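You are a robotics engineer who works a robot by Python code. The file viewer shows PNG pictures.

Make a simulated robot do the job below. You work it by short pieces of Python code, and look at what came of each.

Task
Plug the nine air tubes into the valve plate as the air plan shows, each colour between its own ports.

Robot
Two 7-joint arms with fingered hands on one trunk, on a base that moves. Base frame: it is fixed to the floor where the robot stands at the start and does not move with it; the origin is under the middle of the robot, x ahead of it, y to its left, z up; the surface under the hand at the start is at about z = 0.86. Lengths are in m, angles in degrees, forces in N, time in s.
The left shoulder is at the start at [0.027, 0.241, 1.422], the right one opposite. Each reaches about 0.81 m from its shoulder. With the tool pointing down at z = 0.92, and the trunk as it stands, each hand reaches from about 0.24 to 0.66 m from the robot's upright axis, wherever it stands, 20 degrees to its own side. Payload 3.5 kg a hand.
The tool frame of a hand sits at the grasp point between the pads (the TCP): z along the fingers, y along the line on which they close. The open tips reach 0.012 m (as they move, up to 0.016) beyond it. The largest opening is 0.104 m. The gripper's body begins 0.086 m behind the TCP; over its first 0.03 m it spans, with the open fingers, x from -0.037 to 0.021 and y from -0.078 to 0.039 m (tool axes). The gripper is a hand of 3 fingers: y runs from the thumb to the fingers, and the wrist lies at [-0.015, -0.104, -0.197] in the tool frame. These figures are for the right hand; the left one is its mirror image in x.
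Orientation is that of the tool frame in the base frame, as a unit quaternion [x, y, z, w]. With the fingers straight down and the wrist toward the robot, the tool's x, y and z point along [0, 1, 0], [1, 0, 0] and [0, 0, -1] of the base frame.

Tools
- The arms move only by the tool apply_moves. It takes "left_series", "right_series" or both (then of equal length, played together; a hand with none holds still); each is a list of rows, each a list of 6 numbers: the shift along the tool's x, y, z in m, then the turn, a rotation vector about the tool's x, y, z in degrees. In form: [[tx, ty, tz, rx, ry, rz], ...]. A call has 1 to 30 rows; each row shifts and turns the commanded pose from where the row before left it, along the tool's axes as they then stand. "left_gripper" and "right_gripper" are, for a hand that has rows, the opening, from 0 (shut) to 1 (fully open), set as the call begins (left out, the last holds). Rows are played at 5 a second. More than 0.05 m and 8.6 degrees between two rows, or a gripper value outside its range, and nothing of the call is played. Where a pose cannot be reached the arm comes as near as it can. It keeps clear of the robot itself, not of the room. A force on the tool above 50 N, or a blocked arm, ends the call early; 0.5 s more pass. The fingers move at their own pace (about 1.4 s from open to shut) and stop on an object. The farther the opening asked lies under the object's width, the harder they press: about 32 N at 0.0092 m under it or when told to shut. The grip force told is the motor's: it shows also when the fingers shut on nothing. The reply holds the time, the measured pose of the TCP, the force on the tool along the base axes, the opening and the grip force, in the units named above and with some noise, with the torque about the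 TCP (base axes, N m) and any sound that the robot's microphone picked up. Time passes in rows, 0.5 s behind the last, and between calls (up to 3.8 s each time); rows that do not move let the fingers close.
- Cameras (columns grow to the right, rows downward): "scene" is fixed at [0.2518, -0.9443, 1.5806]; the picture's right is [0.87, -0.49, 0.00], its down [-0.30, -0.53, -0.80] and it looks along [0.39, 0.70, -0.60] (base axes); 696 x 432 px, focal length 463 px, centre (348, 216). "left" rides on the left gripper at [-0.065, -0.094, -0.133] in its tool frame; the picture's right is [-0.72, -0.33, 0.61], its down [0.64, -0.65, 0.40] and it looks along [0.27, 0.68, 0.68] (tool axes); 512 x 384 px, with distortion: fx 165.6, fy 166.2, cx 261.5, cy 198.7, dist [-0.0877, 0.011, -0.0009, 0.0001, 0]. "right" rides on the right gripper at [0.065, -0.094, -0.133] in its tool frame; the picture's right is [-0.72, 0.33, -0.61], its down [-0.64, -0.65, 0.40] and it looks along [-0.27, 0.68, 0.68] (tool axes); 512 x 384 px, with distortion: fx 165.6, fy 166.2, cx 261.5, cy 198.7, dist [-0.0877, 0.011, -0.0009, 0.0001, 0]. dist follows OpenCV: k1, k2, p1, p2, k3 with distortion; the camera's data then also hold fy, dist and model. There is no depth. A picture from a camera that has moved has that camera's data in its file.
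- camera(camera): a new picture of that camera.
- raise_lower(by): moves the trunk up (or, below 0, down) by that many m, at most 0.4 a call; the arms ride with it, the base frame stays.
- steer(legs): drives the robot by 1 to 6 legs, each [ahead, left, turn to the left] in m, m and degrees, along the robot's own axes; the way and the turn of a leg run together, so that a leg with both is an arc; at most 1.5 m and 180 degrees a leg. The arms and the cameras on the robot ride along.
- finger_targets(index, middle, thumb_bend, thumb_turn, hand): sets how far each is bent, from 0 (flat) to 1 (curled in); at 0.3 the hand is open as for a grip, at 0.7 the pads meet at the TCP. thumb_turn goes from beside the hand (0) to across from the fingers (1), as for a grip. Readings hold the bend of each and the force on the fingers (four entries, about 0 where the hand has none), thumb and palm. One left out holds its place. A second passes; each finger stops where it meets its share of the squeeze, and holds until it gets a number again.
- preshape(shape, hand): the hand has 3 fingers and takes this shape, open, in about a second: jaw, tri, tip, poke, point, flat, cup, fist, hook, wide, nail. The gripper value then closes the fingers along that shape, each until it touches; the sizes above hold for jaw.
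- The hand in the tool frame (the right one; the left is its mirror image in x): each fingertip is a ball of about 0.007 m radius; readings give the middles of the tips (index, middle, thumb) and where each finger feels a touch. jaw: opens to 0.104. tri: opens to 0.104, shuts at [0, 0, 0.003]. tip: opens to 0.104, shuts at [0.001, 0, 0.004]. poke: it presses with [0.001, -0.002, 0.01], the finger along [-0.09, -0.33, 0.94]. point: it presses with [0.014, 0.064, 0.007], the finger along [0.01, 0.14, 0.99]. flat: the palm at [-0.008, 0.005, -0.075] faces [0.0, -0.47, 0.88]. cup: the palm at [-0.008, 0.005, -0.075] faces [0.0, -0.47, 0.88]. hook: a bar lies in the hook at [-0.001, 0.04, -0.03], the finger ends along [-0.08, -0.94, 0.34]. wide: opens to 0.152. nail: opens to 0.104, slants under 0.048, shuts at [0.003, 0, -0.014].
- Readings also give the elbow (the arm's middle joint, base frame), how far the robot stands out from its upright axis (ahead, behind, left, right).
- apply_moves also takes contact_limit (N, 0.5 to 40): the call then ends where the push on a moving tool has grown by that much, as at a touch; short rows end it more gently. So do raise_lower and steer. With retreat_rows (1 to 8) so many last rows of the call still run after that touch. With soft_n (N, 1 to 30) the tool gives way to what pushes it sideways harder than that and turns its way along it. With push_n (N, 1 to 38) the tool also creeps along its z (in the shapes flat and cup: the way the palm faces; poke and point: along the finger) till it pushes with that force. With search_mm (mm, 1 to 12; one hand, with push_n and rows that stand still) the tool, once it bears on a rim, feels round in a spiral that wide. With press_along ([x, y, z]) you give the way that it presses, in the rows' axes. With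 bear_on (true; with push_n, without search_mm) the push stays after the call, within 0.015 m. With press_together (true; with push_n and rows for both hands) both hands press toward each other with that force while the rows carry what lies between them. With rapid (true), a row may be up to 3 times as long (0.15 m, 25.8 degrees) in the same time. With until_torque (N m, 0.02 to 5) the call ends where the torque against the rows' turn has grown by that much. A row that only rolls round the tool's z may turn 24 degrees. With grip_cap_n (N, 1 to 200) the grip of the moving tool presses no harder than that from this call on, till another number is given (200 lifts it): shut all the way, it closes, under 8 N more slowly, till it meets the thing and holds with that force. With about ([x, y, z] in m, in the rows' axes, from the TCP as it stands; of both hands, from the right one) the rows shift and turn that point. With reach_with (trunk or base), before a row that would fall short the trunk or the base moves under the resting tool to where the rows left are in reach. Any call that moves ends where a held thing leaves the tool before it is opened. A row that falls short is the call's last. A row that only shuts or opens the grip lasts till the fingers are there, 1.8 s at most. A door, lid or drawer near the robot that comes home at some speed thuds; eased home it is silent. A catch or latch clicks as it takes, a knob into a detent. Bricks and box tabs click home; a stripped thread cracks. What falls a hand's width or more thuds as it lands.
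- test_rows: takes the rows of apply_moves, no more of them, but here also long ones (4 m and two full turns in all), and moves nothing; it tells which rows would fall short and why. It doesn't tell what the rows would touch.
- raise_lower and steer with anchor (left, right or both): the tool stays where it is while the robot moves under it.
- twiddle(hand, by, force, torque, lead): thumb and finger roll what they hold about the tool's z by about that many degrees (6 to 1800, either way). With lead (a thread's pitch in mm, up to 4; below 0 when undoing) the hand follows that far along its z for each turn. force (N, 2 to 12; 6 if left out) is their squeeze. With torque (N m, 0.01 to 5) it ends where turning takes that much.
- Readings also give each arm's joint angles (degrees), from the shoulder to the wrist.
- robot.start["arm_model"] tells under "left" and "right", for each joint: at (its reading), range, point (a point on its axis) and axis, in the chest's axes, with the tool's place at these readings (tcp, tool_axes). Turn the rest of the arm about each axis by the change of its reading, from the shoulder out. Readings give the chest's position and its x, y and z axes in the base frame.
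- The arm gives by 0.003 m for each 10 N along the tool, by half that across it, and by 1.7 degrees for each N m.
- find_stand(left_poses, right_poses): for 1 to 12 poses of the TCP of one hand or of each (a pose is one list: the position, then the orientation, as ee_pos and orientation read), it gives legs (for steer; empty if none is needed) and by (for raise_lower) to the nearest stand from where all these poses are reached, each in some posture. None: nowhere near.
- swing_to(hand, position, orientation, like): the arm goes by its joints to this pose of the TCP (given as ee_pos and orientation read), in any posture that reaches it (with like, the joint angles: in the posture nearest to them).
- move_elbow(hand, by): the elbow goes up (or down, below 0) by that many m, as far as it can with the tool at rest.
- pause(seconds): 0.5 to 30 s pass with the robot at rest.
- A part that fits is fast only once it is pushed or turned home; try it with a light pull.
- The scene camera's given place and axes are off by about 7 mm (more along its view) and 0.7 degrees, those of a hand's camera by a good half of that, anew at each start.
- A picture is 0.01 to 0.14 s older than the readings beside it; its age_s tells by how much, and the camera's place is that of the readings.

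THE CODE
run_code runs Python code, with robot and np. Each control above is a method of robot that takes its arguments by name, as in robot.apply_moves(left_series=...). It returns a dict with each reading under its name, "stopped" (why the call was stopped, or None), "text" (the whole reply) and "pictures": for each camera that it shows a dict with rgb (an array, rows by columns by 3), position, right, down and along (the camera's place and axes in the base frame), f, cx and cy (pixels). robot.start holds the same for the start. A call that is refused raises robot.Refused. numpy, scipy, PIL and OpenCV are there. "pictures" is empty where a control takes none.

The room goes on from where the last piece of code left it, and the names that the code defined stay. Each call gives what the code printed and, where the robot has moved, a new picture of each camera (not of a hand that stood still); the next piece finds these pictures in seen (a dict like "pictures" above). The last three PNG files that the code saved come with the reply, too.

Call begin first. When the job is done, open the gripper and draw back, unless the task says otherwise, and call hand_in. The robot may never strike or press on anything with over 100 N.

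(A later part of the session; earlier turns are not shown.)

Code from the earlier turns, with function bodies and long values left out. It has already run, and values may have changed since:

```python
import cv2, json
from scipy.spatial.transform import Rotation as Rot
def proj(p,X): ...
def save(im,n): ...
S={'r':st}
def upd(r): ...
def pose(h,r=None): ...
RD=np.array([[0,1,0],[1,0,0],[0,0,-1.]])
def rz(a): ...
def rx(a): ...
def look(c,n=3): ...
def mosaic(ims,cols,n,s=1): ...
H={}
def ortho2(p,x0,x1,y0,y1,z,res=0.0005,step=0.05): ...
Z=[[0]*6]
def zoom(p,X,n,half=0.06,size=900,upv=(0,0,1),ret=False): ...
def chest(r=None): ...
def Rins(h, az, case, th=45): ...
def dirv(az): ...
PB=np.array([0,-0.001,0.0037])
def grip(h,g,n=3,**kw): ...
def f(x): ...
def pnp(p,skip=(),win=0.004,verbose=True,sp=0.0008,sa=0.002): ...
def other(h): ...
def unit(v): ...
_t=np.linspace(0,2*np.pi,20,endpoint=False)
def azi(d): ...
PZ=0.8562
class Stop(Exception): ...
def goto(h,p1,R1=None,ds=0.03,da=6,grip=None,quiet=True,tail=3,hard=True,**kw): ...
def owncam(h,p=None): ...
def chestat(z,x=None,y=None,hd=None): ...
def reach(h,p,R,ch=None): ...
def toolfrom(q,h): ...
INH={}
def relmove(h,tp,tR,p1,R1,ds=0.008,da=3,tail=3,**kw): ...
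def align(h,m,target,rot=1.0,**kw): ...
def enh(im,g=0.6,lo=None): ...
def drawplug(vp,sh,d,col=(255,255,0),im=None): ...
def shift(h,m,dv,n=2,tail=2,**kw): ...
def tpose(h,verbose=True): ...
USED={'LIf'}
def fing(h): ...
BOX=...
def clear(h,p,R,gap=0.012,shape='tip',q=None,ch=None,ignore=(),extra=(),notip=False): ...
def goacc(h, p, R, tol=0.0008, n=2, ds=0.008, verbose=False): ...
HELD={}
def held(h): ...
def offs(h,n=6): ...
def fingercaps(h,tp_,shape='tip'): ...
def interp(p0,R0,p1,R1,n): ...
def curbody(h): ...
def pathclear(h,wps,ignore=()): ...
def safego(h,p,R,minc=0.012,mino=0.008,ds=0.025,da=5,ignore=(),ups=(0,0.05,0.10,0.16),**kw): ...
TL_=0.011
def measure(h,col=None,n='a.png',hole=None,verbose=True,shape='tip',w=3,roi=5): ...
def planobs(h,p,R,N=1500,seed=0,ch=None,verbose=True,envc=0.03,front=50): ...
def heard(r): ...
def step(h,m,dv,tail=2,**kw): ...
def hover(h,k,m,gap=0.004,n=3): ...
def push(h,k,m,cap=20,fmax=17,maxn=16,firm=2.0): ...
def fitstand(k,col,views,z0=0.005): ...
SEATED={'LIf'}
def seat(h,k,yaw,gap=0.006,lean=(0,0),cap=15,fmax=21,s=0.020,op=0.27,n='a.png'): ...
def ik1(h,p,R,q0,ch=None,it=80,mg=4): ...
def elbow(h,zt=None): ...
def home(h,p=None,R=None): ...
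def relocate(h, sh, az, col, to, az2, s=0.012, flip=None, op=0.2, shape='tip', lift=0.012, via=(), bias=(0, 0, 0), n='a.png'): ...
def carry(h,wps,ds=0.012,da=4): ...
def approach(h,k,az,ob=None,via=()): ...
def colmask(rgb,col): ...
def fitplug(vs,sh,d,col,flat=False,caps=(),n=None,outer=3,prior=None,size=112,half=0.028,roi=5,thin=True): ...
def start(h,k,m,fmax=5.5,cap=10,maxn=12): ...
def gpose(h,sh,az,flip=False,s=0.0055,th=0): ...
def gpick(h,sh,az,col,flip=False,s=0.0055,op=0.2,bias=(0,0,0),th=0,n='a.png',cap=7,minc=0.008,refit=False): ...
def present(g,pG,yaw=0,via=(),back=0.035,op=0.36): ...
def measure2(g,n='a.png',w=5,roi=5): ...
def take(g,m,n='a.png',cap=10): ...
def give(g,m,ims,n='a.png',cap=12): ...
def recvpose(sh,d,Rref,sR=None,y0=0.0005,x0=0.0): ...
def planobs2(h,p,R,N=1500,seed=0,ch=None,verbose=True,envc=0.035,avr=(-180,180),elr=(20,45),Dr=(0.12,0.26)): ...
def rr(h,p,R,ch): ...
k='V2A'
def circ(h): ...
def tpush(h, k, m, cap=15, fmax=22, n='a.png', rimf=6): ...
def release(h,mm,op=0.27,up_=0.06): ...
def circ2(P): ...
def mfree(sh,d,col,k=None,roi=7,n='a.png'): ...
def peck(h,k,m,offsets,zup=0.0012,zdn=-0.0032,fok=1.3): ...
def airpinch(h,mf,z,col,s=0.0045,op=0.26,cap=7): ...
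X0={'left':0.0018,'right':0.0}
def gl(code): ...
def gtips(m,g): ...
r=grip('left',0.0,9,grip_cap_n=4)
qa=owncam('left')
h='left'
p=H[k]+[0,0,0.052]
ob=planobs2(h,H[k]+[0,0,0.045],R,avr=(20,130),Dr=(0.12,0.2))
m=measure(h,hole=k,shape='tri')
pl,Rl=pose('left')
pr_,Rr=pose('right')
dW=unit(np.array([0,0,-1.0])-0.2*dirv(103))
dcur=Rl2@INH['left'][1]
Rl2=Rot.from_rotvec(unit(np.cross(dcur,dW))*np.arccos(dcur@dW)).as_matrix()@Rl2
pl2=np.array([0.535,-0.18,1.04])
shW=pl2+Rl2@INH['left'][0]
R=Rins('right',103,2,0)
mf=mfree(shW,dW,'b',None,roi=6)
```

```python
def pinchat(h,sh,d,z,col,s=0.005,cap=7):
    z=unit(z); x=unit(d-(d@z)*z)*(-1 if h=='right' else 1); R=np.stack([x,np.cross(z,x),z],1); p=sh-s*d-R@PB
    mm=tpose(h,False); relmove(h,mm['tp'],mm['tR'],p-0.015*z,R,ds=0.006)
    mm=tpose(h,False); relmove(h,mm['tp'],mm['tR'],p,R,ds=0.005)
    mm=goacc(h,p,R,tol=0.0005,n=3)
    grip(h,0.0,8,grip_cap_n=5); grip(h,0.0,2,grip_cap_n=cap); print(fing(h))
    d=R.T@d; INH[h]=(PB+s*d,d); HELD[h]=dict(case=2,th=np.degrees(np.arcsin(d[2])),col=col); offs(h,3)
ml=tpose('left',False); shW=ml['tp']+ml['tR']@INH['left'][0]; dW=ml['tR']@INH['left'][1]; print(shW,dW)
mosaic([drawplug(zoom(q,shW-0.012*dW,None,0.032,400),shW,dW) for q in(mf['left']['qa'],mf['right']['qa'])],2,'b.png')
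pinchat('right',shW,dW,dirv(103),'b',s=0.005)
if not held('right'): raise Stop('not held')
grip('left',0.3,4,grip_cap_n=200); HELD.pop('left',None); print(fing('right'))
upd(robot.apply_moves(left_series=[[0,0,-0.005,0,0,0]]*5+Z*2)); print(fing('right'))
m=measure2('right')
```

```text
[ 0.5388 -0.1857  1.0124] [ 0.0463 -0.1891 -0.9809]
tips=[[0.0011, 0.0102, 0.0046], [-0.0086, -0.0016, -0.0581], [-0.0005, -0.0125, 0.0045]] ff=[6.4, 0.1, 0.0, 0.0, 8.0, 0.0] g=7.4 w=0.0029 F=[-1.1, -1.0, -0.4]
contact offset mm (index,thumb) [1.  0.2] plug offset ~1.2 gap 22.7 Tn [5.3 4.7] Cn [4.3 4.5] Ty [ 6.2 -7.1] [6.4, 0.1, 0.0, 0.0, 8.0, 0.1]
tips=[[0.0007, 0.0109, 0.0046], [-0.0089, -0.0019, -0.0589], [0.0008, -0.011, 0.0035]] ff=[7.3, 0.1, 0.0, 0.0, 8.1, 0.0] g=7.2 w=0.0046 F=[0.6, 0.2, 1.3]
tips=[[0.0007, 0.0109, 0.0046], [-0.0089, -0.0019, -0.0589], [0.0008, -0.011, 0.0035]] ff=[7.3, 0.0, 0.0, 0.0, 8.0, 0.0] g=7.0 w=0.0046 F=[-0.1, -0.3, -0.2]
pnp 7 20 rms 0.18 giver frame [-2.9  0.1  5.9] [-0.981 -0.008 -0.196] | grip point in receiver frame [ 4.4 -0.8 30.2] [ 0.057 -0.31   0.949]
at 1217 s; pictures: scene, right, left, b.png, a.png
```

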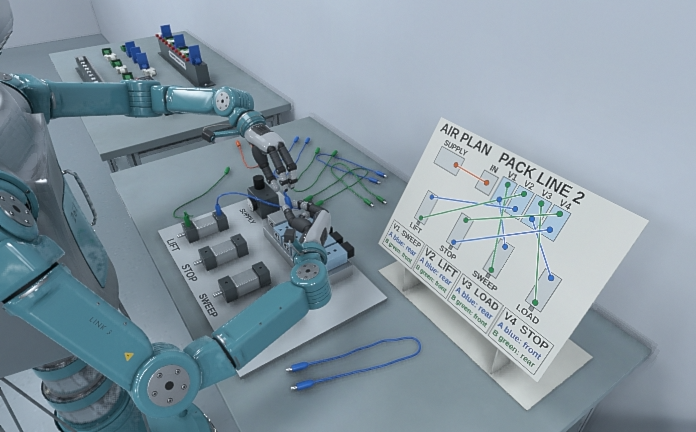

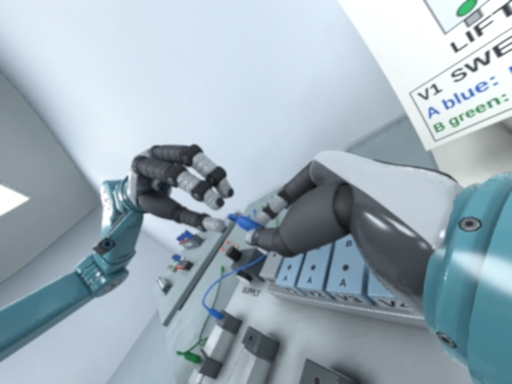

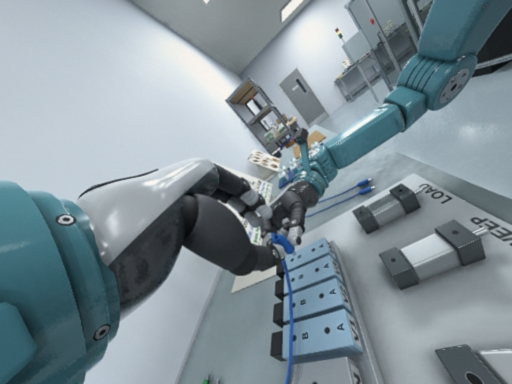

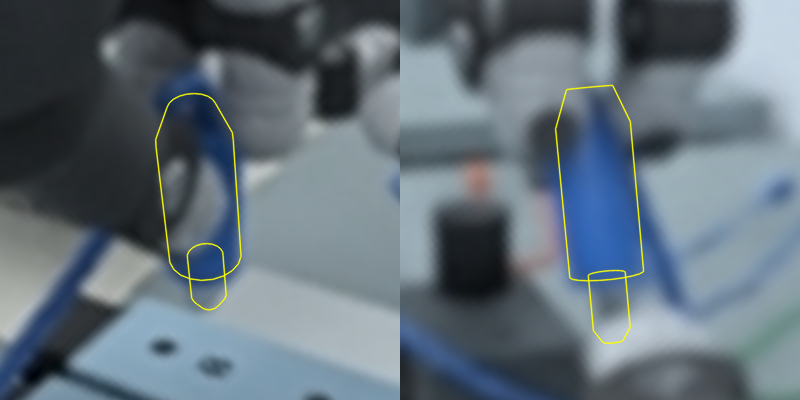

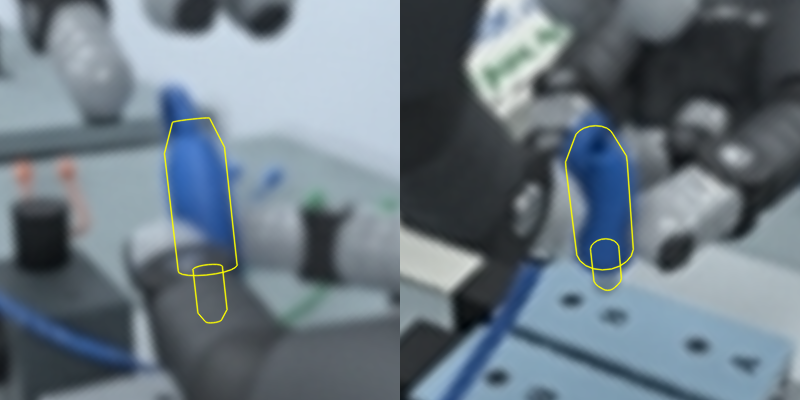

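```python
def axis2(g,m):
    t_=m['gp']+np.array(S['r'][g+'_fingertips'])[[0,2]]@m['gR'].T; pin=t_.mean(0); u=unit(0.5*unit(t_[0]-t_[1])+0.5*m['gR'][:,1])
    d=unit(m['d']-(m['d']@u)*u); c=m['sh']-0.014*m['d']          # the fit is best near the middle of the plug
    a=c+((pin-c)@d)*d; a=a-((a-pin-0.0003*u)@u)*u
    return a,d
def recv2(g,m,Rref,sep,y0=0.0006):
    h=other(g); a,d=axis2(g,m); y=unit(Rref[:,1]-(Rref[:,1]@d)*d); R=np.stack([np.cross(y,d),y,d],1)
    return a-(sep+0.004)*d-X0[h]*R[:,0]-y0*y,R
def take2(g,m,Rref=None,sep=0.0138,n='a.png',op=0.22):
    h=other(g); Rref=m['tR'] if Rref is None else Rref
    p,R=recv2(g,m,Rref,sep)
    relmove(h,m['tp'],m['tR'],p-0.03*R[:,2],R,ds=0.008)
    m=measure2(g,n=None); ims=list(m['ims']); p,R=recv2(g,m,Rref,sep)
    relmove(h,m['tp'],m['tR'],p-0.008*R[:,2],R,ds=0.006); grip(h,op,2)
    mm=tpose(h,False); relmove(h,mm['tp'],mm['tR'],p,R,ds=0.004); mm=goacc(h,p,R,tol=0.0006,n=3); mm=tpose(h,False)
    print('at',np.round(R.T@(mm['tp']-p)*1e3,1),'ff',S['r'][h+'_finger forces'],S['r'][g+'_finger forces'])
    ims.append(zoom(owncam(h),[0,0,0.008],None,0.035,400,upv=(0,0,-1))['rgb'])
    if not held(g): mosaic(ims,4,n); raise Stop('giver lost it')
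    r=grip(h,0.0,9,grip_cap_n=4); print('recv',fing(h),circ2(r[h+'_fingertips'])); print('giver',fing(g))
    ims.append(zoom(owncam(h),[0,0,0.008],None,0.035,400,upv=(0,0,-1))['rgb']); mosaic(ims,4,n)
    return m,ims
m,ims=take2('right',m,rz(-77)@RD)
```

```text
pnp 6 21 rms 0.17 giver frame [-4.   0.3  5.3] [-0.972  0.01  -0.235] | grip point in receiver frame [ 2.1  0.5 31.1] [0.01  0.04  0.999]
at [-0.1  0.2 -0.4] ff [0.0, 0.1, 0.1, 0.0, 0.0, 0.0] [7.2, 0.0, 0.0, 0.0, 7.9, 0.0]
recv tips=[[-0.01, 0.0102, 0.0053], [0.0092, 0.0087, 0.0041], [0.0008, -0.0098, 0.004]] ff=[3.5, 3.3, 0.0, 0.0, 4.9, 0.0] g=3.6 w=0.0 F=[0.2, -0.3, 1.0] [-1.   2.2 12.1]
giver tips=[[0.001, 0.0098, 0.0044], [-0.0089, -0.0019, -0.0589], [-0.0003, -0.0119, 0.0027]] ff=[7.6, 0.0, 0.0, 0.0, 8.4, 0.1] g=6.5 w=0.0045 F=[-0.9, -0.5, 0.3]
at 1227 s; pictures: scene, left, a.png
```

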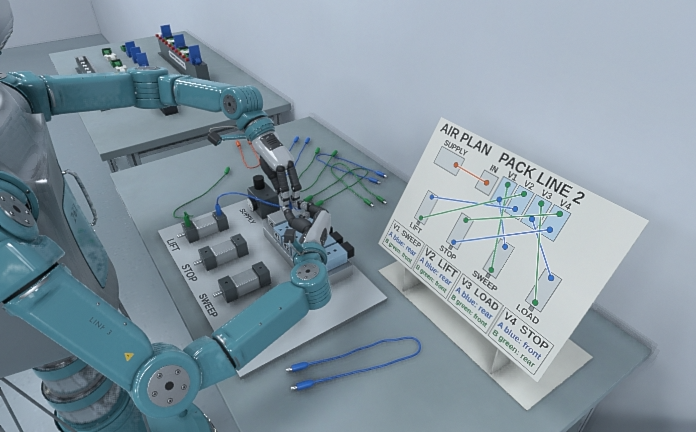

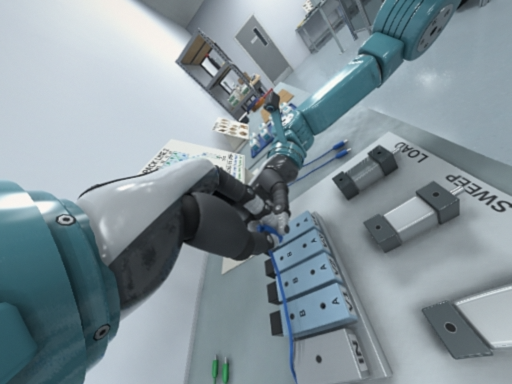

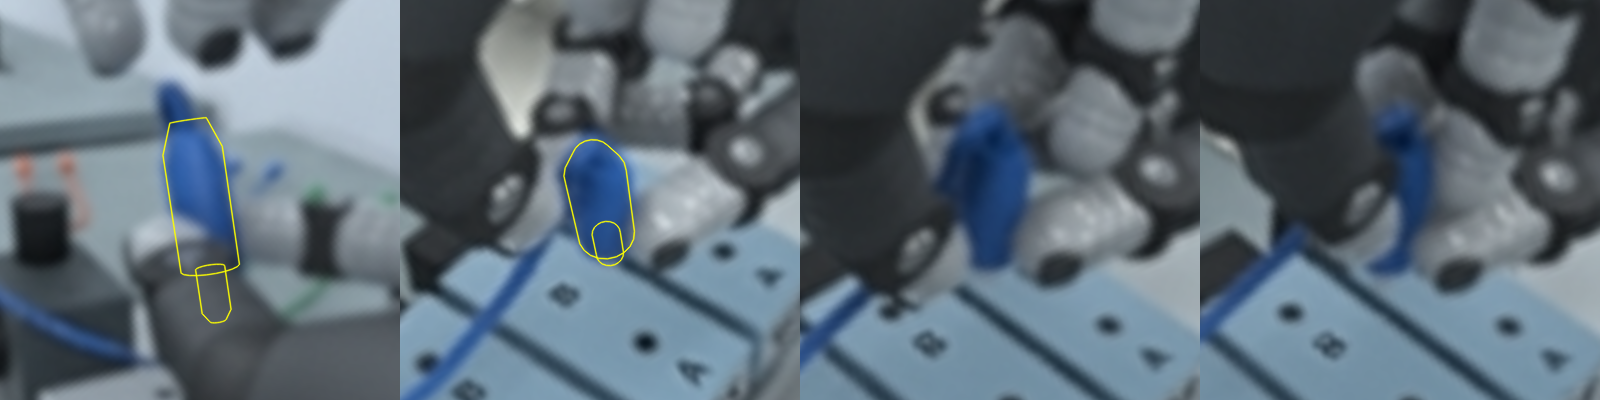

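```python
def give2(g,cap=7):
    h=other(g)
    grip(g,0.24,4,grip_cap_n=200)
    upd(robot.apply_moves(**{g+'_series':[[0,0,-0.01,0,0,0]]*7}))
    grip(h,0.0,2,grip_cap_n=cap)
    c=circ2(S['r'][h+'_fingertips']); print('recv',fing(h),c)
    INH[h]=(np.array([X0[h]+c[0]*1e-3,c[1]*1e-3-0.0005,0.023]),np.array([0,0,1.])); HELD[h]=dict(case=0,th=90,col=HELD[g]['col']); HELD.pop(g)
    if not held(h): raise Stop('lost')
give2('right')
h='left'; R=rz(-55)@RD; p=H[k]+[0,0,0.05]
carry(h,[(p+[0,0,0.03],R),(p,R)])
ob=planobs2(h,H[k]+[0,0,0.045],R,avr=(20,130),Dr=(0.12,0.2),elr=(18,28))
safego('right',ob[0],ob[1])
m=measure(h,hole=k,shape='tri')
print(fing(h),circ2(S['r']['left_fingertips']))
```

```text
recv tips=[[-0.0096, 0.0074, 0.0057], [0.0084, 0.0086, 0.0054], [0.0009, -0.0105, 0.0034]] ff=[5.2, 4.6, 0.1, 0.0, 8.1, 0.1] g=6.5 w=0.0002 F=[-0.1, 0.3, -0.1] [-0.1  0.9 11.5]
goto left p=[ 0.5477 -0.1727  0.9665] F=[-0.6, -0.1, -0.7] w=0.0002 g=7.1 q=[86.7, 10.6, -91.5, 78.3, 72.0, -49.4, 17.4] stop=None err 5.5mm 0.4deg
carried [5.9, 4.8, 0.0, 0.0, 8.1, 0.1] [-0.6, -0.1, -0.7]
obs score 0.235 av 62 (own -21) el 27 D 0.175 nf 15 margin 47 [ 0.6367 -0.3029  0.9634] [ 0.53 -0.33 -0.78] 21
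pnp 15 15 d [ 0.023  0.156 -0.988] rms 0.111 inhand [ 3.   0.3 25.6] [ 0.117 -0.111  0.987] ('tip-hole mm', array([-1.1,  5.4, 10.5]))
tips=[[-0.0096, 0.0074, 0.0057], [0.0084, 0.0086, 0.0054], [0.0018, -0.0088, 0.0038]] ff=[5.8, 4.7, 0.1, 0.0, 8.0, 0.0] g=7.2 w=0.0002 F=[0.0, -0.5, -0.8] [-0.2  1.9 10.9]
at 1240 s; pictures: scene, right, left, a.png
```

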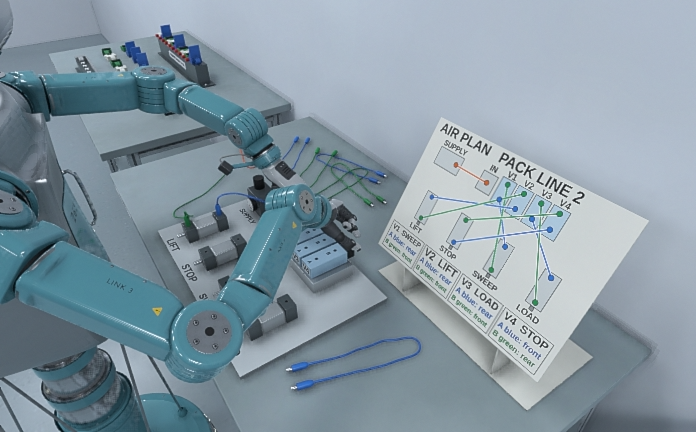

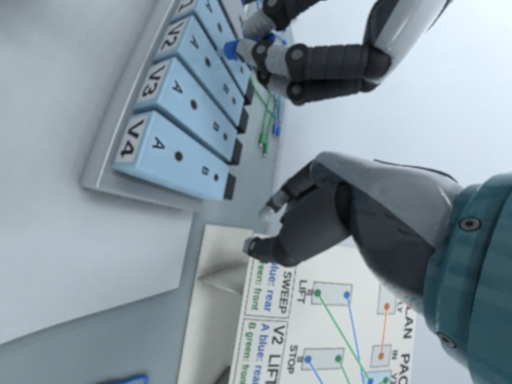

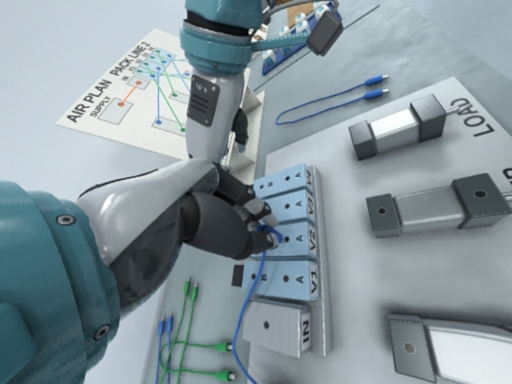

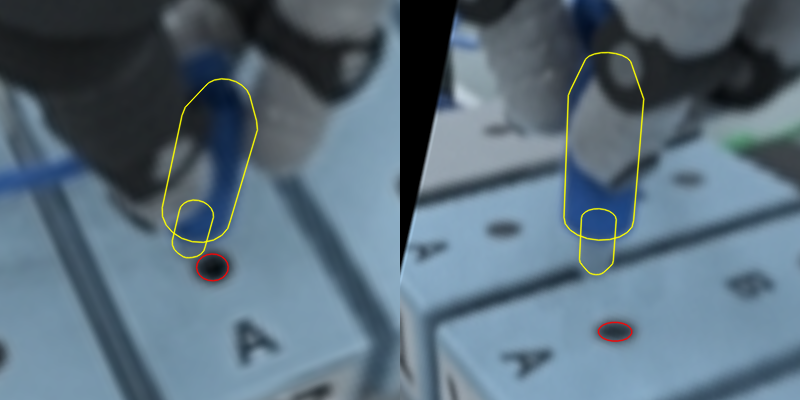

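```python
Y0={'left':-0.0005,'right':-0.0005}
def measure3(h,k,n='a.png',w=2.0,wc=250,roi=4,verbose=True):
    col=HELD[h]['col']
    qa,_=pnp(look(h),verbose=False); qb,_=pnp(look(other(h)),verbose=False)
    tp,tR=toolfrom(qa,h); s0,d0=INH[h]; ft=S['r'][h+'_fingertips']
    caps=[(tp+tR@A,tp+tR@B,r) for A,B,r in fingercaps(h,ft,'tri')]
    c=circ2(ft)*1e-3; cw=tp+tR@np.array([c[0]+X0[h]*0.85,c[1]+Y0[h],0.004]); dn=tR[:,2]
    def pr(s,d):
        a=s+((cw-s)@d)*d
        return np.r_[np.repeat((d-dn)*w*0.5,25),np.repeat((a-cw)*wc,25)]
    sh,d,rms,_=fitplug([qa,qb],tp+tR@s0,tR@d0,col,caps=caps,prior=pr,roi=roi)
    INH[h]=(tR.T@(sh-tp),tR.T@d); tip=sh+TL_*d
    if verbose: print('pnp',qa['npnp'],qb['npnp'],'d',np.round(d,3),'rms %.3f'%rms,'inhand',np.round(INH[h][0]*1e3,1),np.round(INH[h][1],3),'circ',np.round(c*1e3,1),'tip-hole',np.round((tip-H[k])*1e3,1))
    ims=[];ims2=[]
    for q in(qa,qb):
        vp=zoom(q,sh-0.001*d,None,0.026,360); im=drawplug(vp,sh,d)
        cc=H[k]+0.003*np.stack([np.cos(_t),np.sin(_t),0*_t],1)
        cv2.polylines(im,[(proj(vp,cc)*16).astype(np.int32)],True,(255,0,0),1,cv2.LINE_AA,4); ims.append(im); ims2.append(enh(vp['rgb']))
    ims=ims+ims2
    if n: mosaic(ims,4,n)
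    return dict(sh=sh,d=d,tip=tip,tp=tp,tR=tR,qa=qa,qb=qb,rms=rms,ims=ims)
def hover3(h,k,m,gap=0.003,n=4):
    for i in range(n):
        e=m['tip']-H[k]; tilt=np.degrees(np.arccos(-m['d'][2]))
        if i>0 and np.linalg.norm(e[:2])<0.0005 and e[2]<gap+0.0015 and tilt<2.5: break
        z=max(gap,e[2]-0.015) if i==0 else max(min(e[2],gap),0.002)
        align(h,m,H[k]+[0,0,z],rot=(0.9 if i==0 else 0.6) if tilt>1.5 else 0)
        m=measure3(h,k,n=None)
    mosaic(m['ims'],4,'a.png'); return m
m=measure3(h,k,roi=5); m=hover3(h,k,m)
```

```text
pnp 15 15 d [ 0.034  0.125 -0.992] rms 0.114 inhand [ 3.4  0.2 25.9] [ 0.108 -0.08   0.991] circ [-0.2  1.9 10.9] tip-hole [-0.8  5.4 10.2]
pnp 12 14 d [ 0.005  0.019 -1.   ] rms 0.115 inhand [ 3.1  0.3 26.1] [ 0.109 -0.082  0.991] circ [-0.2  1.9 10.9] tip-hole [0.5 0.4 4.5]
pnp 13 12 d [ 0.005  0.019 -1.   ] rms 0.117 inhand [ 3.1  0.4 26.1] [ 0.108 -0.083  0.991] circ [-0.2  1.9 10.9] tip-hole [ 0.1 -0.4  2.4]
at 1243 s; pictures: scene, left, a.png
```

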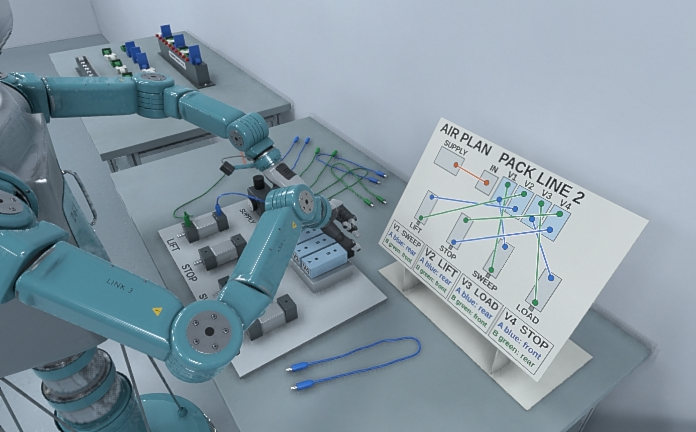

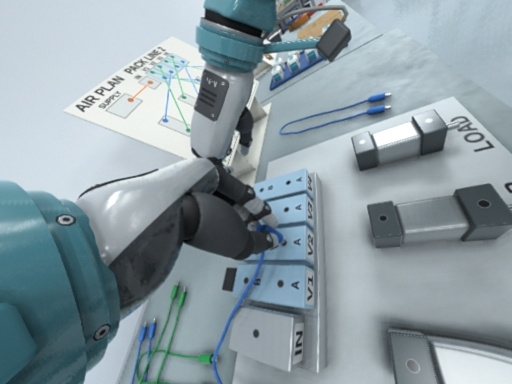

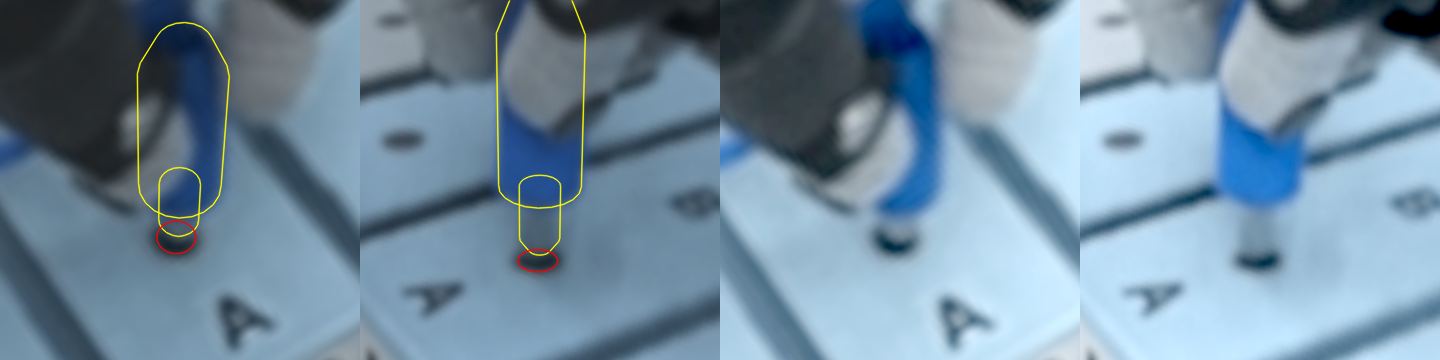

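```python
def enter(h,k,m,fmax=4.5,dmax=0.0062,n='a.png',dz=0.0012):
    s0,d0=INH[h]; tt=s0+TL_*d0; e=m['tip']-H[k]; mm=m; out=[]; F0=np.array(grip(h,0.0,4)[h+'_mean force']) if False else np.array(upd(robot.apply_moves(**{h+'_series':Z*4}))[h+'_mean force'])
    c0=circ2(S['r'][h+'_fingertips']); F=np.zeros(3)
    for i in range(14):
        lat=-0.7*e[:2]*(np.linalg.norm(e[:2])>0.00025)*(1 if e[2]>-0.002 else 0.4)*(mm['qa']['npnp']>=4)
        r=step(h,mm,np.r_[np.clip(lat,-0.001,0.001),-max(dz,min(0.002,e[2]-0.0005))],tail=3); mm=tpose(h,False); F=np.array(r[h+'_mean force'])-F0
        e=mm['tp']+mm['tR']@tt-H[k]; c=circ2(r[h+'_fingertips'])
        out.append('%s F%s'%(np.round(e*1e3,1).tolist(),np.round(F,1).tolist()))
        if F[2]>fmax or e[2]<-dmax or heard(r) or not held(h) or np.linalg.norm(c[:2]-c0[:2])>2.5: break
    print(' | '.join(out),heard(r)); print(fing(h),c)
    m2=measure3(h,k,n=n); m2['F']=F; return m2
m=enter(h,k,m)
```

```text
[0.0, -0.5, 0.4] F[0.1, -0.3, 0.2] | [0.5, 0.4, -0.7] F[0.3, -0.2, 0.3] | [-0.7, 0.2, -1.7] F[1.2, -0.2, 1.1] | [0.0, 0.1, -2.7] F[0.5, -0.8, 1.5] | [0.2, 0.1, -3.3] F[0.7, -0.5, 2.8] | [0.4, -0.1, -3.9] F[0.3, -0.5, 3.9] | [0.3, -0.7, -4.1] F[0.3, 0.1, 3.9] | [0.3, -0.7, -5.4] F[0.6, 0.3, 3.5] | [0.1, -0.8, -6.0] F[0.4, 0.5, 6.0] []
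tips=[[-0.0098, 0.007, 0.0042], [0.0084, 0.0086, 0.0054], [0.0018, -0.0088, 0.0038]] ff=[6.2, 6.1, 0.0, 0.0, 9.1, 0.0] g=7.0 w=0.0002 F=[0.9, 0.1, 4.9] [-0.2  1.9 10.9]
pnp 12 12 d [ 0.     0.039 -0.999] rms 0.126 inhand [ 3.7  0.2 25.5] [ 0.114 -0.103  0.988] circ [-0.2  1.9 10.9] tip-hole [ 0.4 -0.  -5.4]
at 1252 s; pictures: scene, left, a.png
```

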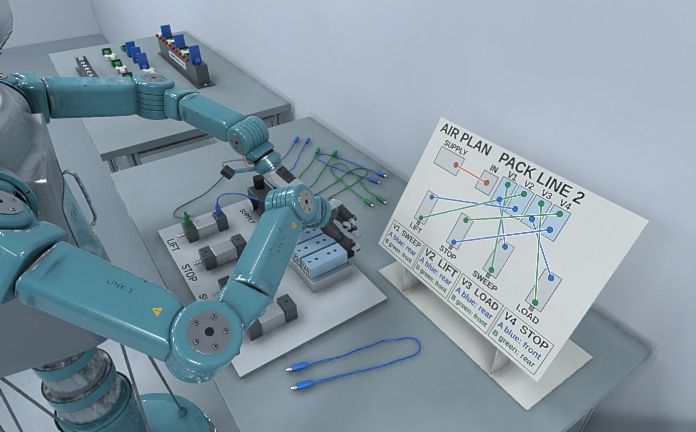

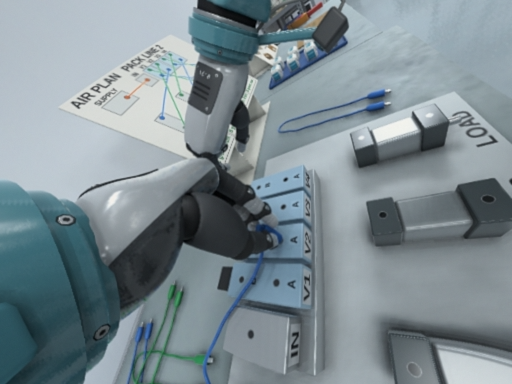

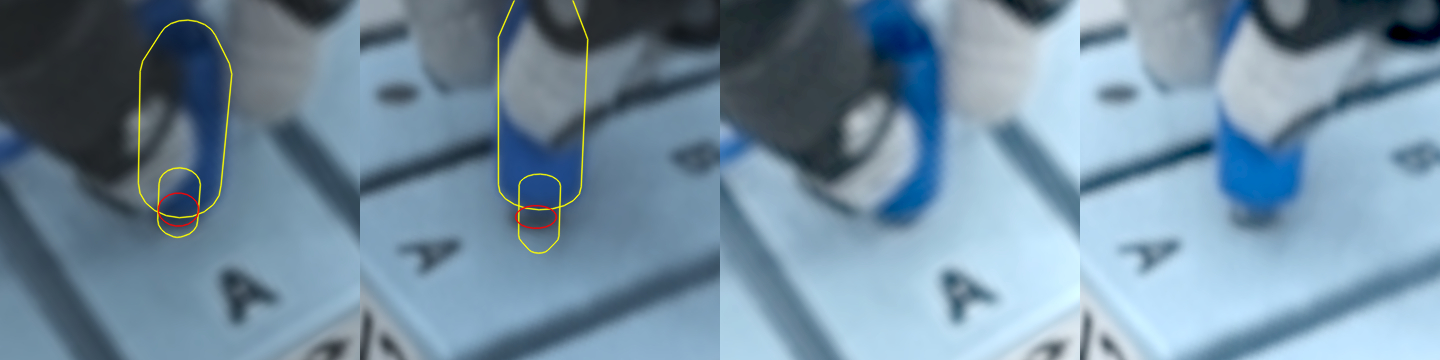

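```python
def seat2(h,k,m,yaw=None,s=0.0165,cap=14,fmax=23,op=0.2,n='a.png'):
    # plug stands in port k, the hand is around it: regrip lower and push to the snap
    gap=m['sh'][2]-H[k][2]; F=S['r'][h+'_force'][2]
    if S['r'][h+'_finger forces'][4]>1:
        step(h,m,[0,0,max(0,F-1)*0.0005],tail=1); grip(h,op,4,grip_cap_n=200)
    yaw=azi(m['tR'][:,1]) if yaw is None else yaw; RT=rz(yaw)@RD
    ax=H[k]-RT@[X0[h],0.0006,0]; tgt=ax+[0,0,gap+s+0.004]
    mm=tpose(h,False); relmove(h,mm['tp'],mm['tR'],tgt,RT,ds=0.004); mm=goacc(h,tgt,RT,tol=0.0006,n=3); mm=tpose(h,False)
    print('at',np.round((mm['tp']-tgt)*1e3,1),S['r'][h+'_finger forces'])
    ims=[zoom(q,H[k]+[0,0,0.016],None,0.032,360)['rgb'] for q in(mm['qa'],look(other(h),2))]
    r=grip(h,0.0,7,grip_cap_n=6); print(fing(h),circ2(r[h+'_fingertips']))
    r=grip(h,0.0,3,grip_cap_n=cap); c0=circ2(r[h+'_fingertips']); hist=[]; ok=False
    for i in range(14):
        mm=tpose(h,False); e=mm['tp']-ax; F=np.array(r[h+'_force']); c=circ2(r[h+'_fingertips'])
        hist.append('%s F%s c%s'%(np.round(e*1e3,1).tolist(),np.round(F,1).tolist(),c.tolist()))
        if any('snap' in x for x in heard(r)): ok=True; break
        if r['stopped'] or F[2]>fmax or e[2]<0.012 or c[1]>4.2 or c[2]<9.3: break
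        lat=-0.5*e[:2]*(np.linalg.norm(e[:2])>0.0007)*(mm['qa']['npnp']>=4)+0.0001*F[:2]*(np.linalg.norm(F[:2])>2)
        r=step(h,mm,np.r_[np.clip(lat,-0.0015,0.0015),-0.002],tail=1)
    print(' | '.join(hist)); print('SNAP' if ok else 'no snap',fing(h))
    F=S['r'][h+'_force'][2]
    step(h,mm,[0,0,min(0.009,max(0,F-1.5)*0.00045)],tail=1)
    grip(h,0.24,4,grip_cap_n=200); HELD.pop(h,None)
    qb=pnp(look(other(h),2),verbose=False)[0]
    ims+=[zoom(q,H[k]+[0,0,0.016],None,0.032,360)['rgb'] for q in(tpose(h,False)['qa'],qb)]; mosaic(ims,4,n)
    if ok: USED.add(k); SEATED.add(k)
    return ok,mm
ok,mm=seat2(h,k,m)
```

```text
at [-0.3 -0.3  0.9] [0.1, 0.1, 0.0, 0.0, 0.0, 0.1]
tips=[[-0.0087, 0.0066, 0.0043], [0.009, 0.0087, 0.0042], [-0.0001, -0.0114, 0.0028]] ff=[2.1, 2.4, 0.0, 0.0, 2.8, 0.1] g=3.9 w=0.005 F=[1.0, -0.3, 0.8] [ 1.   0.2 11.7]
[-0.2, -0.4, 26.5] F[-0.4, -0.8, 0.4] c[0.8, -0.1, 11.6] | [-0.1, -0.7, 26.0] F[0.6, 0.0, 2.4] c[0.4, 0.1, 11.8] | [0.4, -1.1, 25.2] F[0.2, 0.3, 6.7] c[0.3, 0.8, 11.4] | [0.4, -0.8, 24.5] F[-0.3, -0.6, 8.0] c[0.3, 0.8, 11.4] | [0.3, -0.7, 23.6] F[1.2, -1.1, 9.8] c[0.3, 0.8, 11.4] | [-0.2, -0.5, 23.4] F[-0.1, 0.7, 12.5] c[0.3, 0.8, 11.4] | [0.1, -0.5, 18.9] F[-1.0, 0.0, 9.7] c[0.3, 0.7, 11.5]
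SNAP tips=[[-0.0095, 0.0066, 0.0037], [0.0089, 0.0083, 0.0039], [0.0004, -0.0108, 0.0011]] ff=[6.8, 9.2, 0.0, 0.1, 14.1, 0.0] g=13.8 w=0.0048 F=[-1.0, 0.0, 9.7]
at 1267 s; pictures: scene, left, a.png
```

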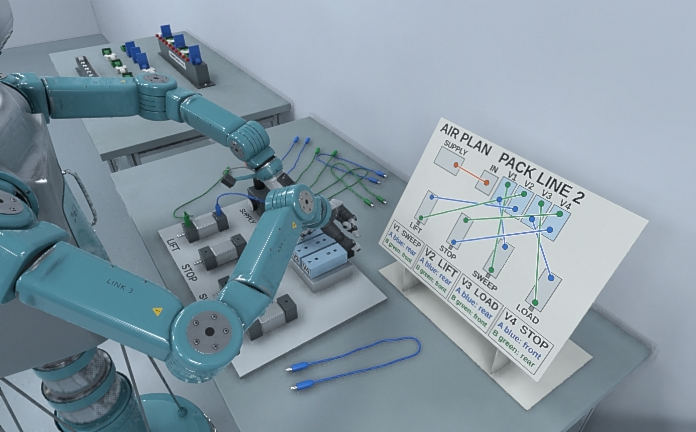

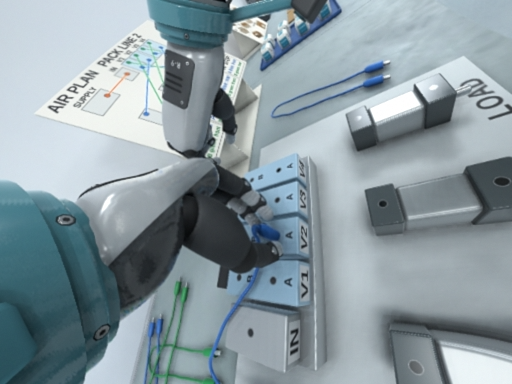

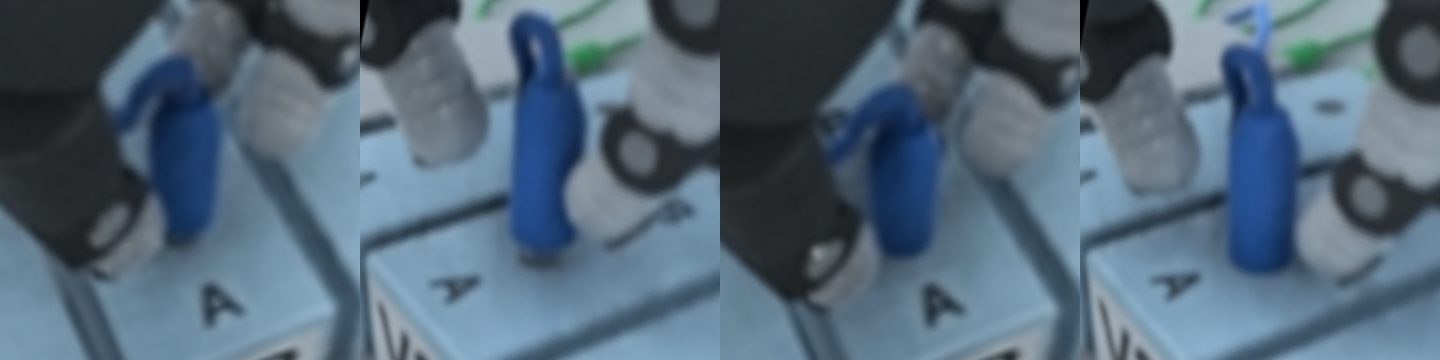

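```python
shift('left',mm,[0,0,0.07],n=7,tail=1)
pr_,Rr=pose('right'); goto('right',pr_+[-0.02,-0.02,0.08],Rr,tail=0)
home('right',[0.50,-0.33,1.12]); 
safego('left',[0.56,0.16,1.08],rz(-10)@RD); elbow('left')
ql=tpose('left')['qa']; qr=tpose('right')['qa']
save(ortho2(ql,0.3,0.96,-0.15,0.52,0.856,0.0007),'a.png')
```

```text
shift None [0.5513, -0.1743, 1.0081] tips=[[-0.0087, 0.0201, 0.0048], [0.009, 0.0196, 0.0043], [0.0006, -0.0197, 0.003]] ff=[0.1, 0.0, 0.0, 0.0, 0.0, 0.1] g=0.0 w=0.0265 F=[0.5, -0.7, 0.9] []
elbow left None [0.2807, 0.3243, 1.1138] [57.4, 39.8, -27.3, 107.5, 48.0, -96.8, 25.0]
pnp left 15/16 res 0.10 tcp shift mm [-0.6   0.16 -1.77] rot [ 0.03  0.02 -0.01]
pnp right 26/27 res 0.05 tcp shift mm [ 0.01  0.6  -1.69] rot [-0.02  0.21 -0.05]
at 1280 s; pictures: scene, right, left, a.png
```

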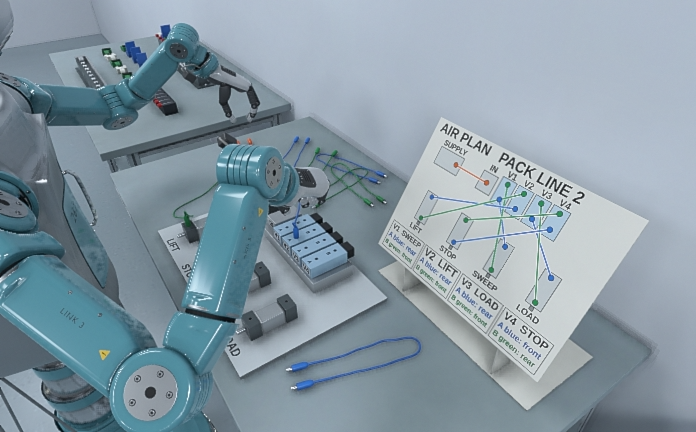

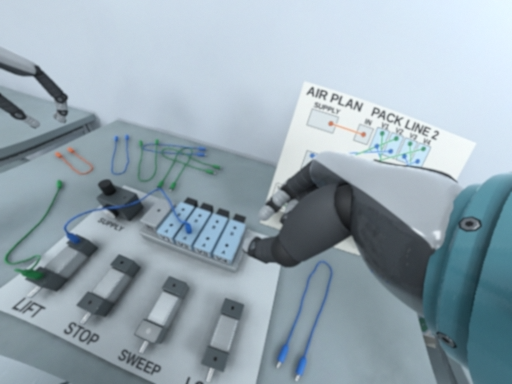

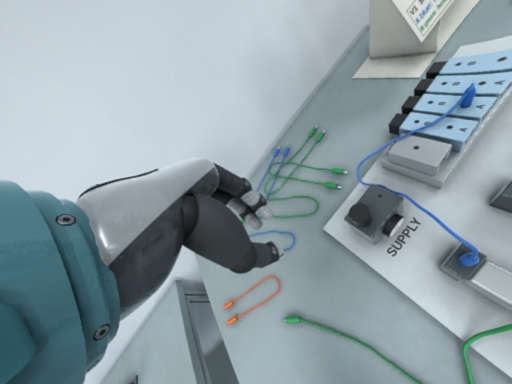

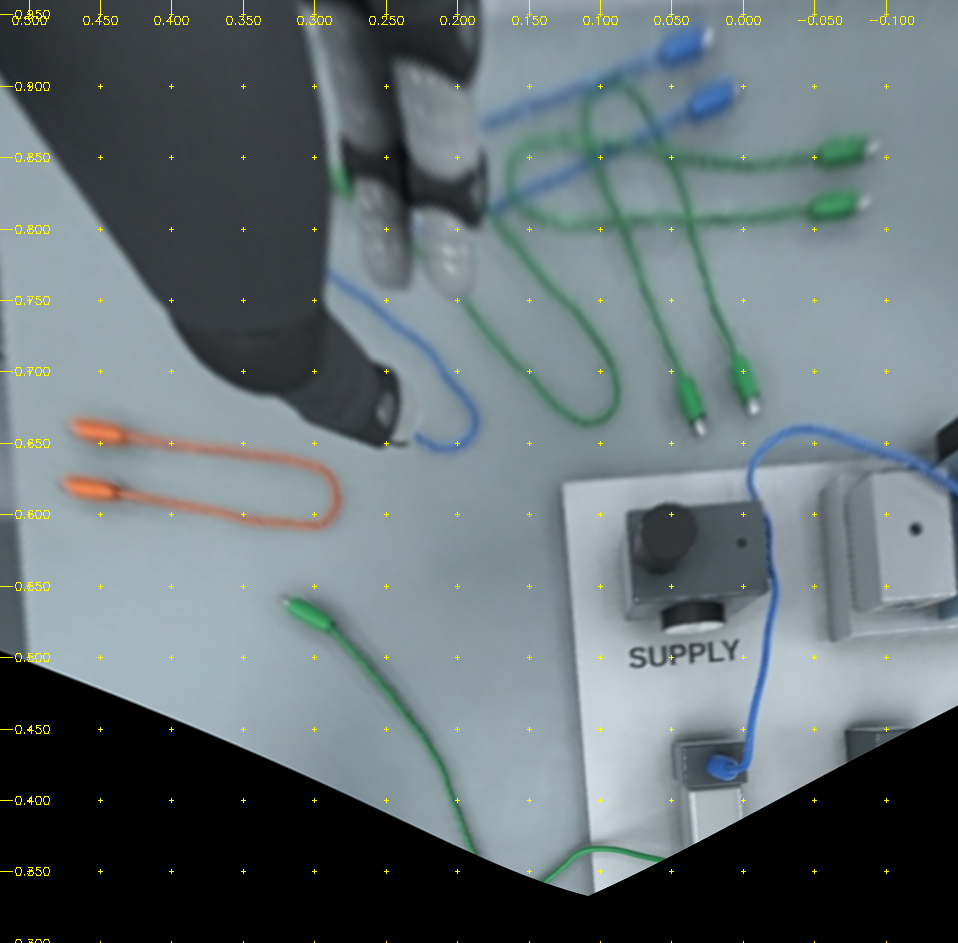

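```python
print(BOX)
def yawtable(h,k,yaws,ch=None):
    out=[]
    for yaw in yaws:
        R=rz(yaw)@RD; p=H[k]+[0,0,0.019]
        c=min(clear(h,p,R,0.012,'tri',ignore=('valves','IN') if False else ()),clear(h,p+[0,0,0.002],R,0.026,'tri'))
        out.append((yaw,rr(h,p,R,ch or chest()),c[0],c[2]))
    return out
for k_ in('SUP','IN'):
    print(k_,'R',yawtable('right',k_,range(-20,111,20))); print(k_,'L',yawtable('left',k_,range(-100,31,20)))
for pG in([0.5,0.08,1.03],[0.5,0.0,1.03],[0.5,-0.1,1.03],[0.6,0.0,1.03],[0.6,-0.1,1.03]):
    print(pG,[(az,rr('left',pG,Rins('left',az,2,0),chest()),rr('right',np.array(pG)+[0,0,0.018],rz(az+180)@RD,chest())) for az in(-90,-100,-110,-120)])
print([rr('left',[0.615,0.46,0.86],rz(-5)@RD,chest()),rr('left',[0.655,0.46,0.86],rz(-5)@RD,chest())])
```

```text
[(-0.195, 0.535, -0.835, 0.457, 0.8, 0.85, 'table'), (-0.142, 0.198, -0.441, 0.079, 0.8, 0.86, 'plate'), (0.077, 0.195, -0.325, -0.15, 0.86, 0.92, 'valves'), (0.088, 0.162, -0.142, -0.098, 0.86, 0.92, 'in'), (0.073, 0.19, -0.342, -0.094, 0.86, 0.88, 'manif'), (0.099, 0.151, -0.036, 0.044, 0.86, 0.92, 'supply'), (0.084, 0.1, -0.016, 0.022, 0.87, 0.912, 'gauge'), (0.115, 0.145, 0.013, 0.044, 0.92, 0.95, 'knob'), (0.545, 1.0, -2, 2, 0, 2.5, 'wall'), (0.232, 0.43, -0.78, -0.355, 0.85, 0.96, 'board'), (0.235, 0.43, -0.78, -0.355, 0.93, 0.99, 'board'), (0.265, 0.43, -0.78, -0.355, 0.9820000000000001, 1.042, 'board'), (0.295, 0.43, -0.78, -0.355, 1.034, 1.094, 'board'), (0.32499999999999996, 0.43, -0.78, -0.355, 1.086, 1.146, 'board'), (0.355, 0.43, -0.78, -0.355, 1.1380000000000001, 1.198, 'board'), (-0.092, 0.013, -0.02, 0.02, 0.86, 0.9, 'cyl'), (-0.118, -0.09, -0.005, 0.005, 0.874, 0.886, 'rod'), (-0.092, 0.013, -0.13999999999999999, -0.09999999999999999, 0.86, 0.9, 'cyl'), (-0.118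, -0.09, -0.125, -0.11499999999999999, 0.874, 0.886, 'rod'), (-0.092, 0.013, -0.26, -0.22, 0.86, 0.9, 'cyl'), (-0.118, -0.09, -0.245, -0.235, 0.874, 0.886, 'rod'), (-0.092, 0.013, -0.38, -0.33999999999999997, 0.86, 0.9, 'cyl'), (-0.118, -0.09, -0.365, -0.355, 0.874, 0.886, 'rod')]
SUP R [(-20, -1, 8.4, 'supply'), (0, 10, 8.4, 'supply'), (20, 16, 8.4, 'supply'), (40, 19, 4.3, 'knob'), (60, 20, 0.8, 'knob'), (80, 16, 0.2, 'knob'), (100, -1, 0.6, 'knob')]
SUP L [(-100, 47, -3.1, 'knob'), (-80, 41, -3.8, 'knob'), (-60, 51, -1.4, 'knob'), (-40, 44, 6.4, 'knob'), (-20, 41, 8.4, 'supply'), (0, 29, 8.4, 'supply'), (20, 12, 8.4, 'supply')]
IN R [(-20, 15, 8.4, 'in'), (0, 25, 8.4, 'in'), (20, 30, 8.4, 'in'), (40, 34, 8.4, 'in'), (60, 34, 8.4, 'in'), (80, 32, 8.4, 'in'), (100, 25, 8.4, 'in')]
IN L [(-100, 32, 8.4, 'in'), (-80, 38, 8.4, 'in'), (-60, 46, 8.4, 'in'), (-40, 39, 8.4, 'in'), (-20, 34, 8.4, 'in'), (0, 23, 8.4, 'in'), (20, 13, 8.4, 'in')]
[0.5, 0.08, 1.03] [(-90, 43, 12), (-100, 50, 14), (-110, 36, 15), (-120, 27, 16)]
[0.5, 0.0, 1.03] [(-90, 37, 27), (-100, 46, 28), (-110, 47, 29), (-120, 36, 29)]
[0.5, -0.1, 1.03] [(-90, 37, 47), (-100, 45, 48), (-110, 42, 46), (-120, 33, 39)]
[0.6, 0.0, 1.03] [(-90, 52, -1), (-100, 40, 12), (-110, 34, 17), (-120, 11, 19)]
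[0.6, -0.1, 1.03] [(-90, 56, 27), (-100, 47, 31), (-110, 32, 34), (-120, 23, 35)]
[-1, -1]
at 1280 s; pictures: none, as the robot has not moved
```

```python
for z,x,y in [(1.245,0.02,0.0),(1.2,0.05,0.0),(1.2,0.05,0.05),(1.15,0.05,0.05),(1.2,0.07,0.1)]:
    ch=chestat(z,x,y,0)
    print((z,x,y),'pick',[rr('left',p_,rz(-5)@RD,ch) for p_ in([0.615,0.46,0.86],[0.655,0.46,0.86],[0.69,0.44,0.90])],'ho',[(rr('left',pG,Rins('left',-103,2,0),ch),rr('right',np.array(pG)+[0,0,0.018],rz(77)@RD,ch)) for pG in([0.52,0.08,1.03],[0.54,0.12,1.03])],'SUP',[rr('right',H['SUP']+[0,0,0.02],rz(a_)@RD,ch) for a_ in(10,25)],'IN',[rr('right',H['IN']+[0,0,0.02],rz(a_)@RD,ch) for a_ in(30,60)],'B2',rr('left',[0.80,0.39,0.86],rz(-48)@RD,ch))
```

```text
(1.245, 0.02, 0.0) pick [56, 36, 25] ho [(46, 30), (46, 21)] SUP [28, 32] IN [46, 55] B2 -1
(1.2, 0.05, 0.0) pick [64, 64, 58] ho [(37, 33), (43, 25)] SUP [24, 28] IN [33, 42] B2 -1
(1.2, 0.05, 0.05) pick [52, 62, 57] ho [(36, 44), (40, 33)] SUP [25, 34] IN [32, 42] B2 -1
(1.15, 0.05, 0.05) pick [47, 56, 51] ho [(27, 43), (32, 34)] SUP [20, 26] IN [27, 37] B2 -1
(1.2, 0.07, 0.1) pick [46, 56, 53] ho [(32, 37), (36, 46)] SUP [25, 27] IN [26, 38] B2 -1
at 1280 s; pictures: none, as the robot has not moved
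```

```python
def stand(x,y,z=None,anchor=None):
    b=S['r']['robot x, y, heading']; kw={'anchor':anchor} if anchor else {}
    dv=rz(-b[2])@np.array([x-b[0],y-b[1],0])
    if z is not None and z>S['r']['chest position'][2]+0.015: r=upd(robot.raise_lower(by=float(z-S['r']['chest position'][2]),**kw)); print('trunk',r['stopped'])
    if np.linalg.norm(dv)>0.012:
        r=upd(robot.steer(legs=[[float(dv[0]),float(dv[1]),float(-b[2]) if abs(b[2])>0.7 else 0.0]],**kw)); print('steer',r['stopped'],r['robot x, y, heading'])
        if r['stopped']: raise Stop(r['stopped'])
    if z is not None and z<S['r']['chest position'][2]-0.015: r=upd(robot.raise_lower(by=float(z-S['r']['chest position'][2]),**kw)); print('trunk',r['stopped'])
    print(S['r']['chest position'],S['r']['left_ee_pos'],S['r']['right_ee_pos'])
def axis2(g,m):
    t_=m['gp']+(np.array(S['r'][g+'_fingertips'])[[0,2]]+[X0[g],0,0])@m['gR'].T; pin=t_.mean(0); u=unit(0.5*unit(t_[0]-t_[1])+0.5*m['gR'][:,1])
    d=unit(m['d']-(m['d']@u)*u); c=m['sh']-0.014*m['d']
    a=c+((pin-c)@d)*d; a=a-((a-pin-0.0003*u)@u)*u
    return a,d
stand(0.03,0.03)
gpick('left',np.array([0.615,0.468,PZ]),83,'o',s=0.0075,refit=True)
```

```text
steer None [0.0263, 0.0312, -0.2]
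[0.0642, 0.03, 1.2408] [0.5675, 0.2857, 1.0814] [0.5101, -0.2003, 1.1201]
pnp: few 0
refit [0.6196 0.4678 0.8562] 81.4 rms 0.13
pnp: few 0
touch True [-0.6  0.3 -0.1] [0.9, 0.0, 0.0, 0.0, 3.4, 0.0]
tips=[[-0.0009, 0.0099, 0.0052], [0.0094, -0.0021, -0.0579], [-0.0014, -0.012, 0.0028]] ff=[6.6, 0.0, 0.1, 0.0, 6.6, 0.0] g=7.1 w=0.0043 F=[-0.7, 0.1, -0.3]
contact offset mm (index,thumb) [0.7 2. ] plug offset ~2.7 gap 21.9 Tn [5.9 4.8] Cn [5.2 2.8] Ty [ 6.2 -7.1] [7.0, 0.0, 0.0, 0.0, 7.0, 0.1]
at 1300 s; pictures: scene, right, left, a.png
```

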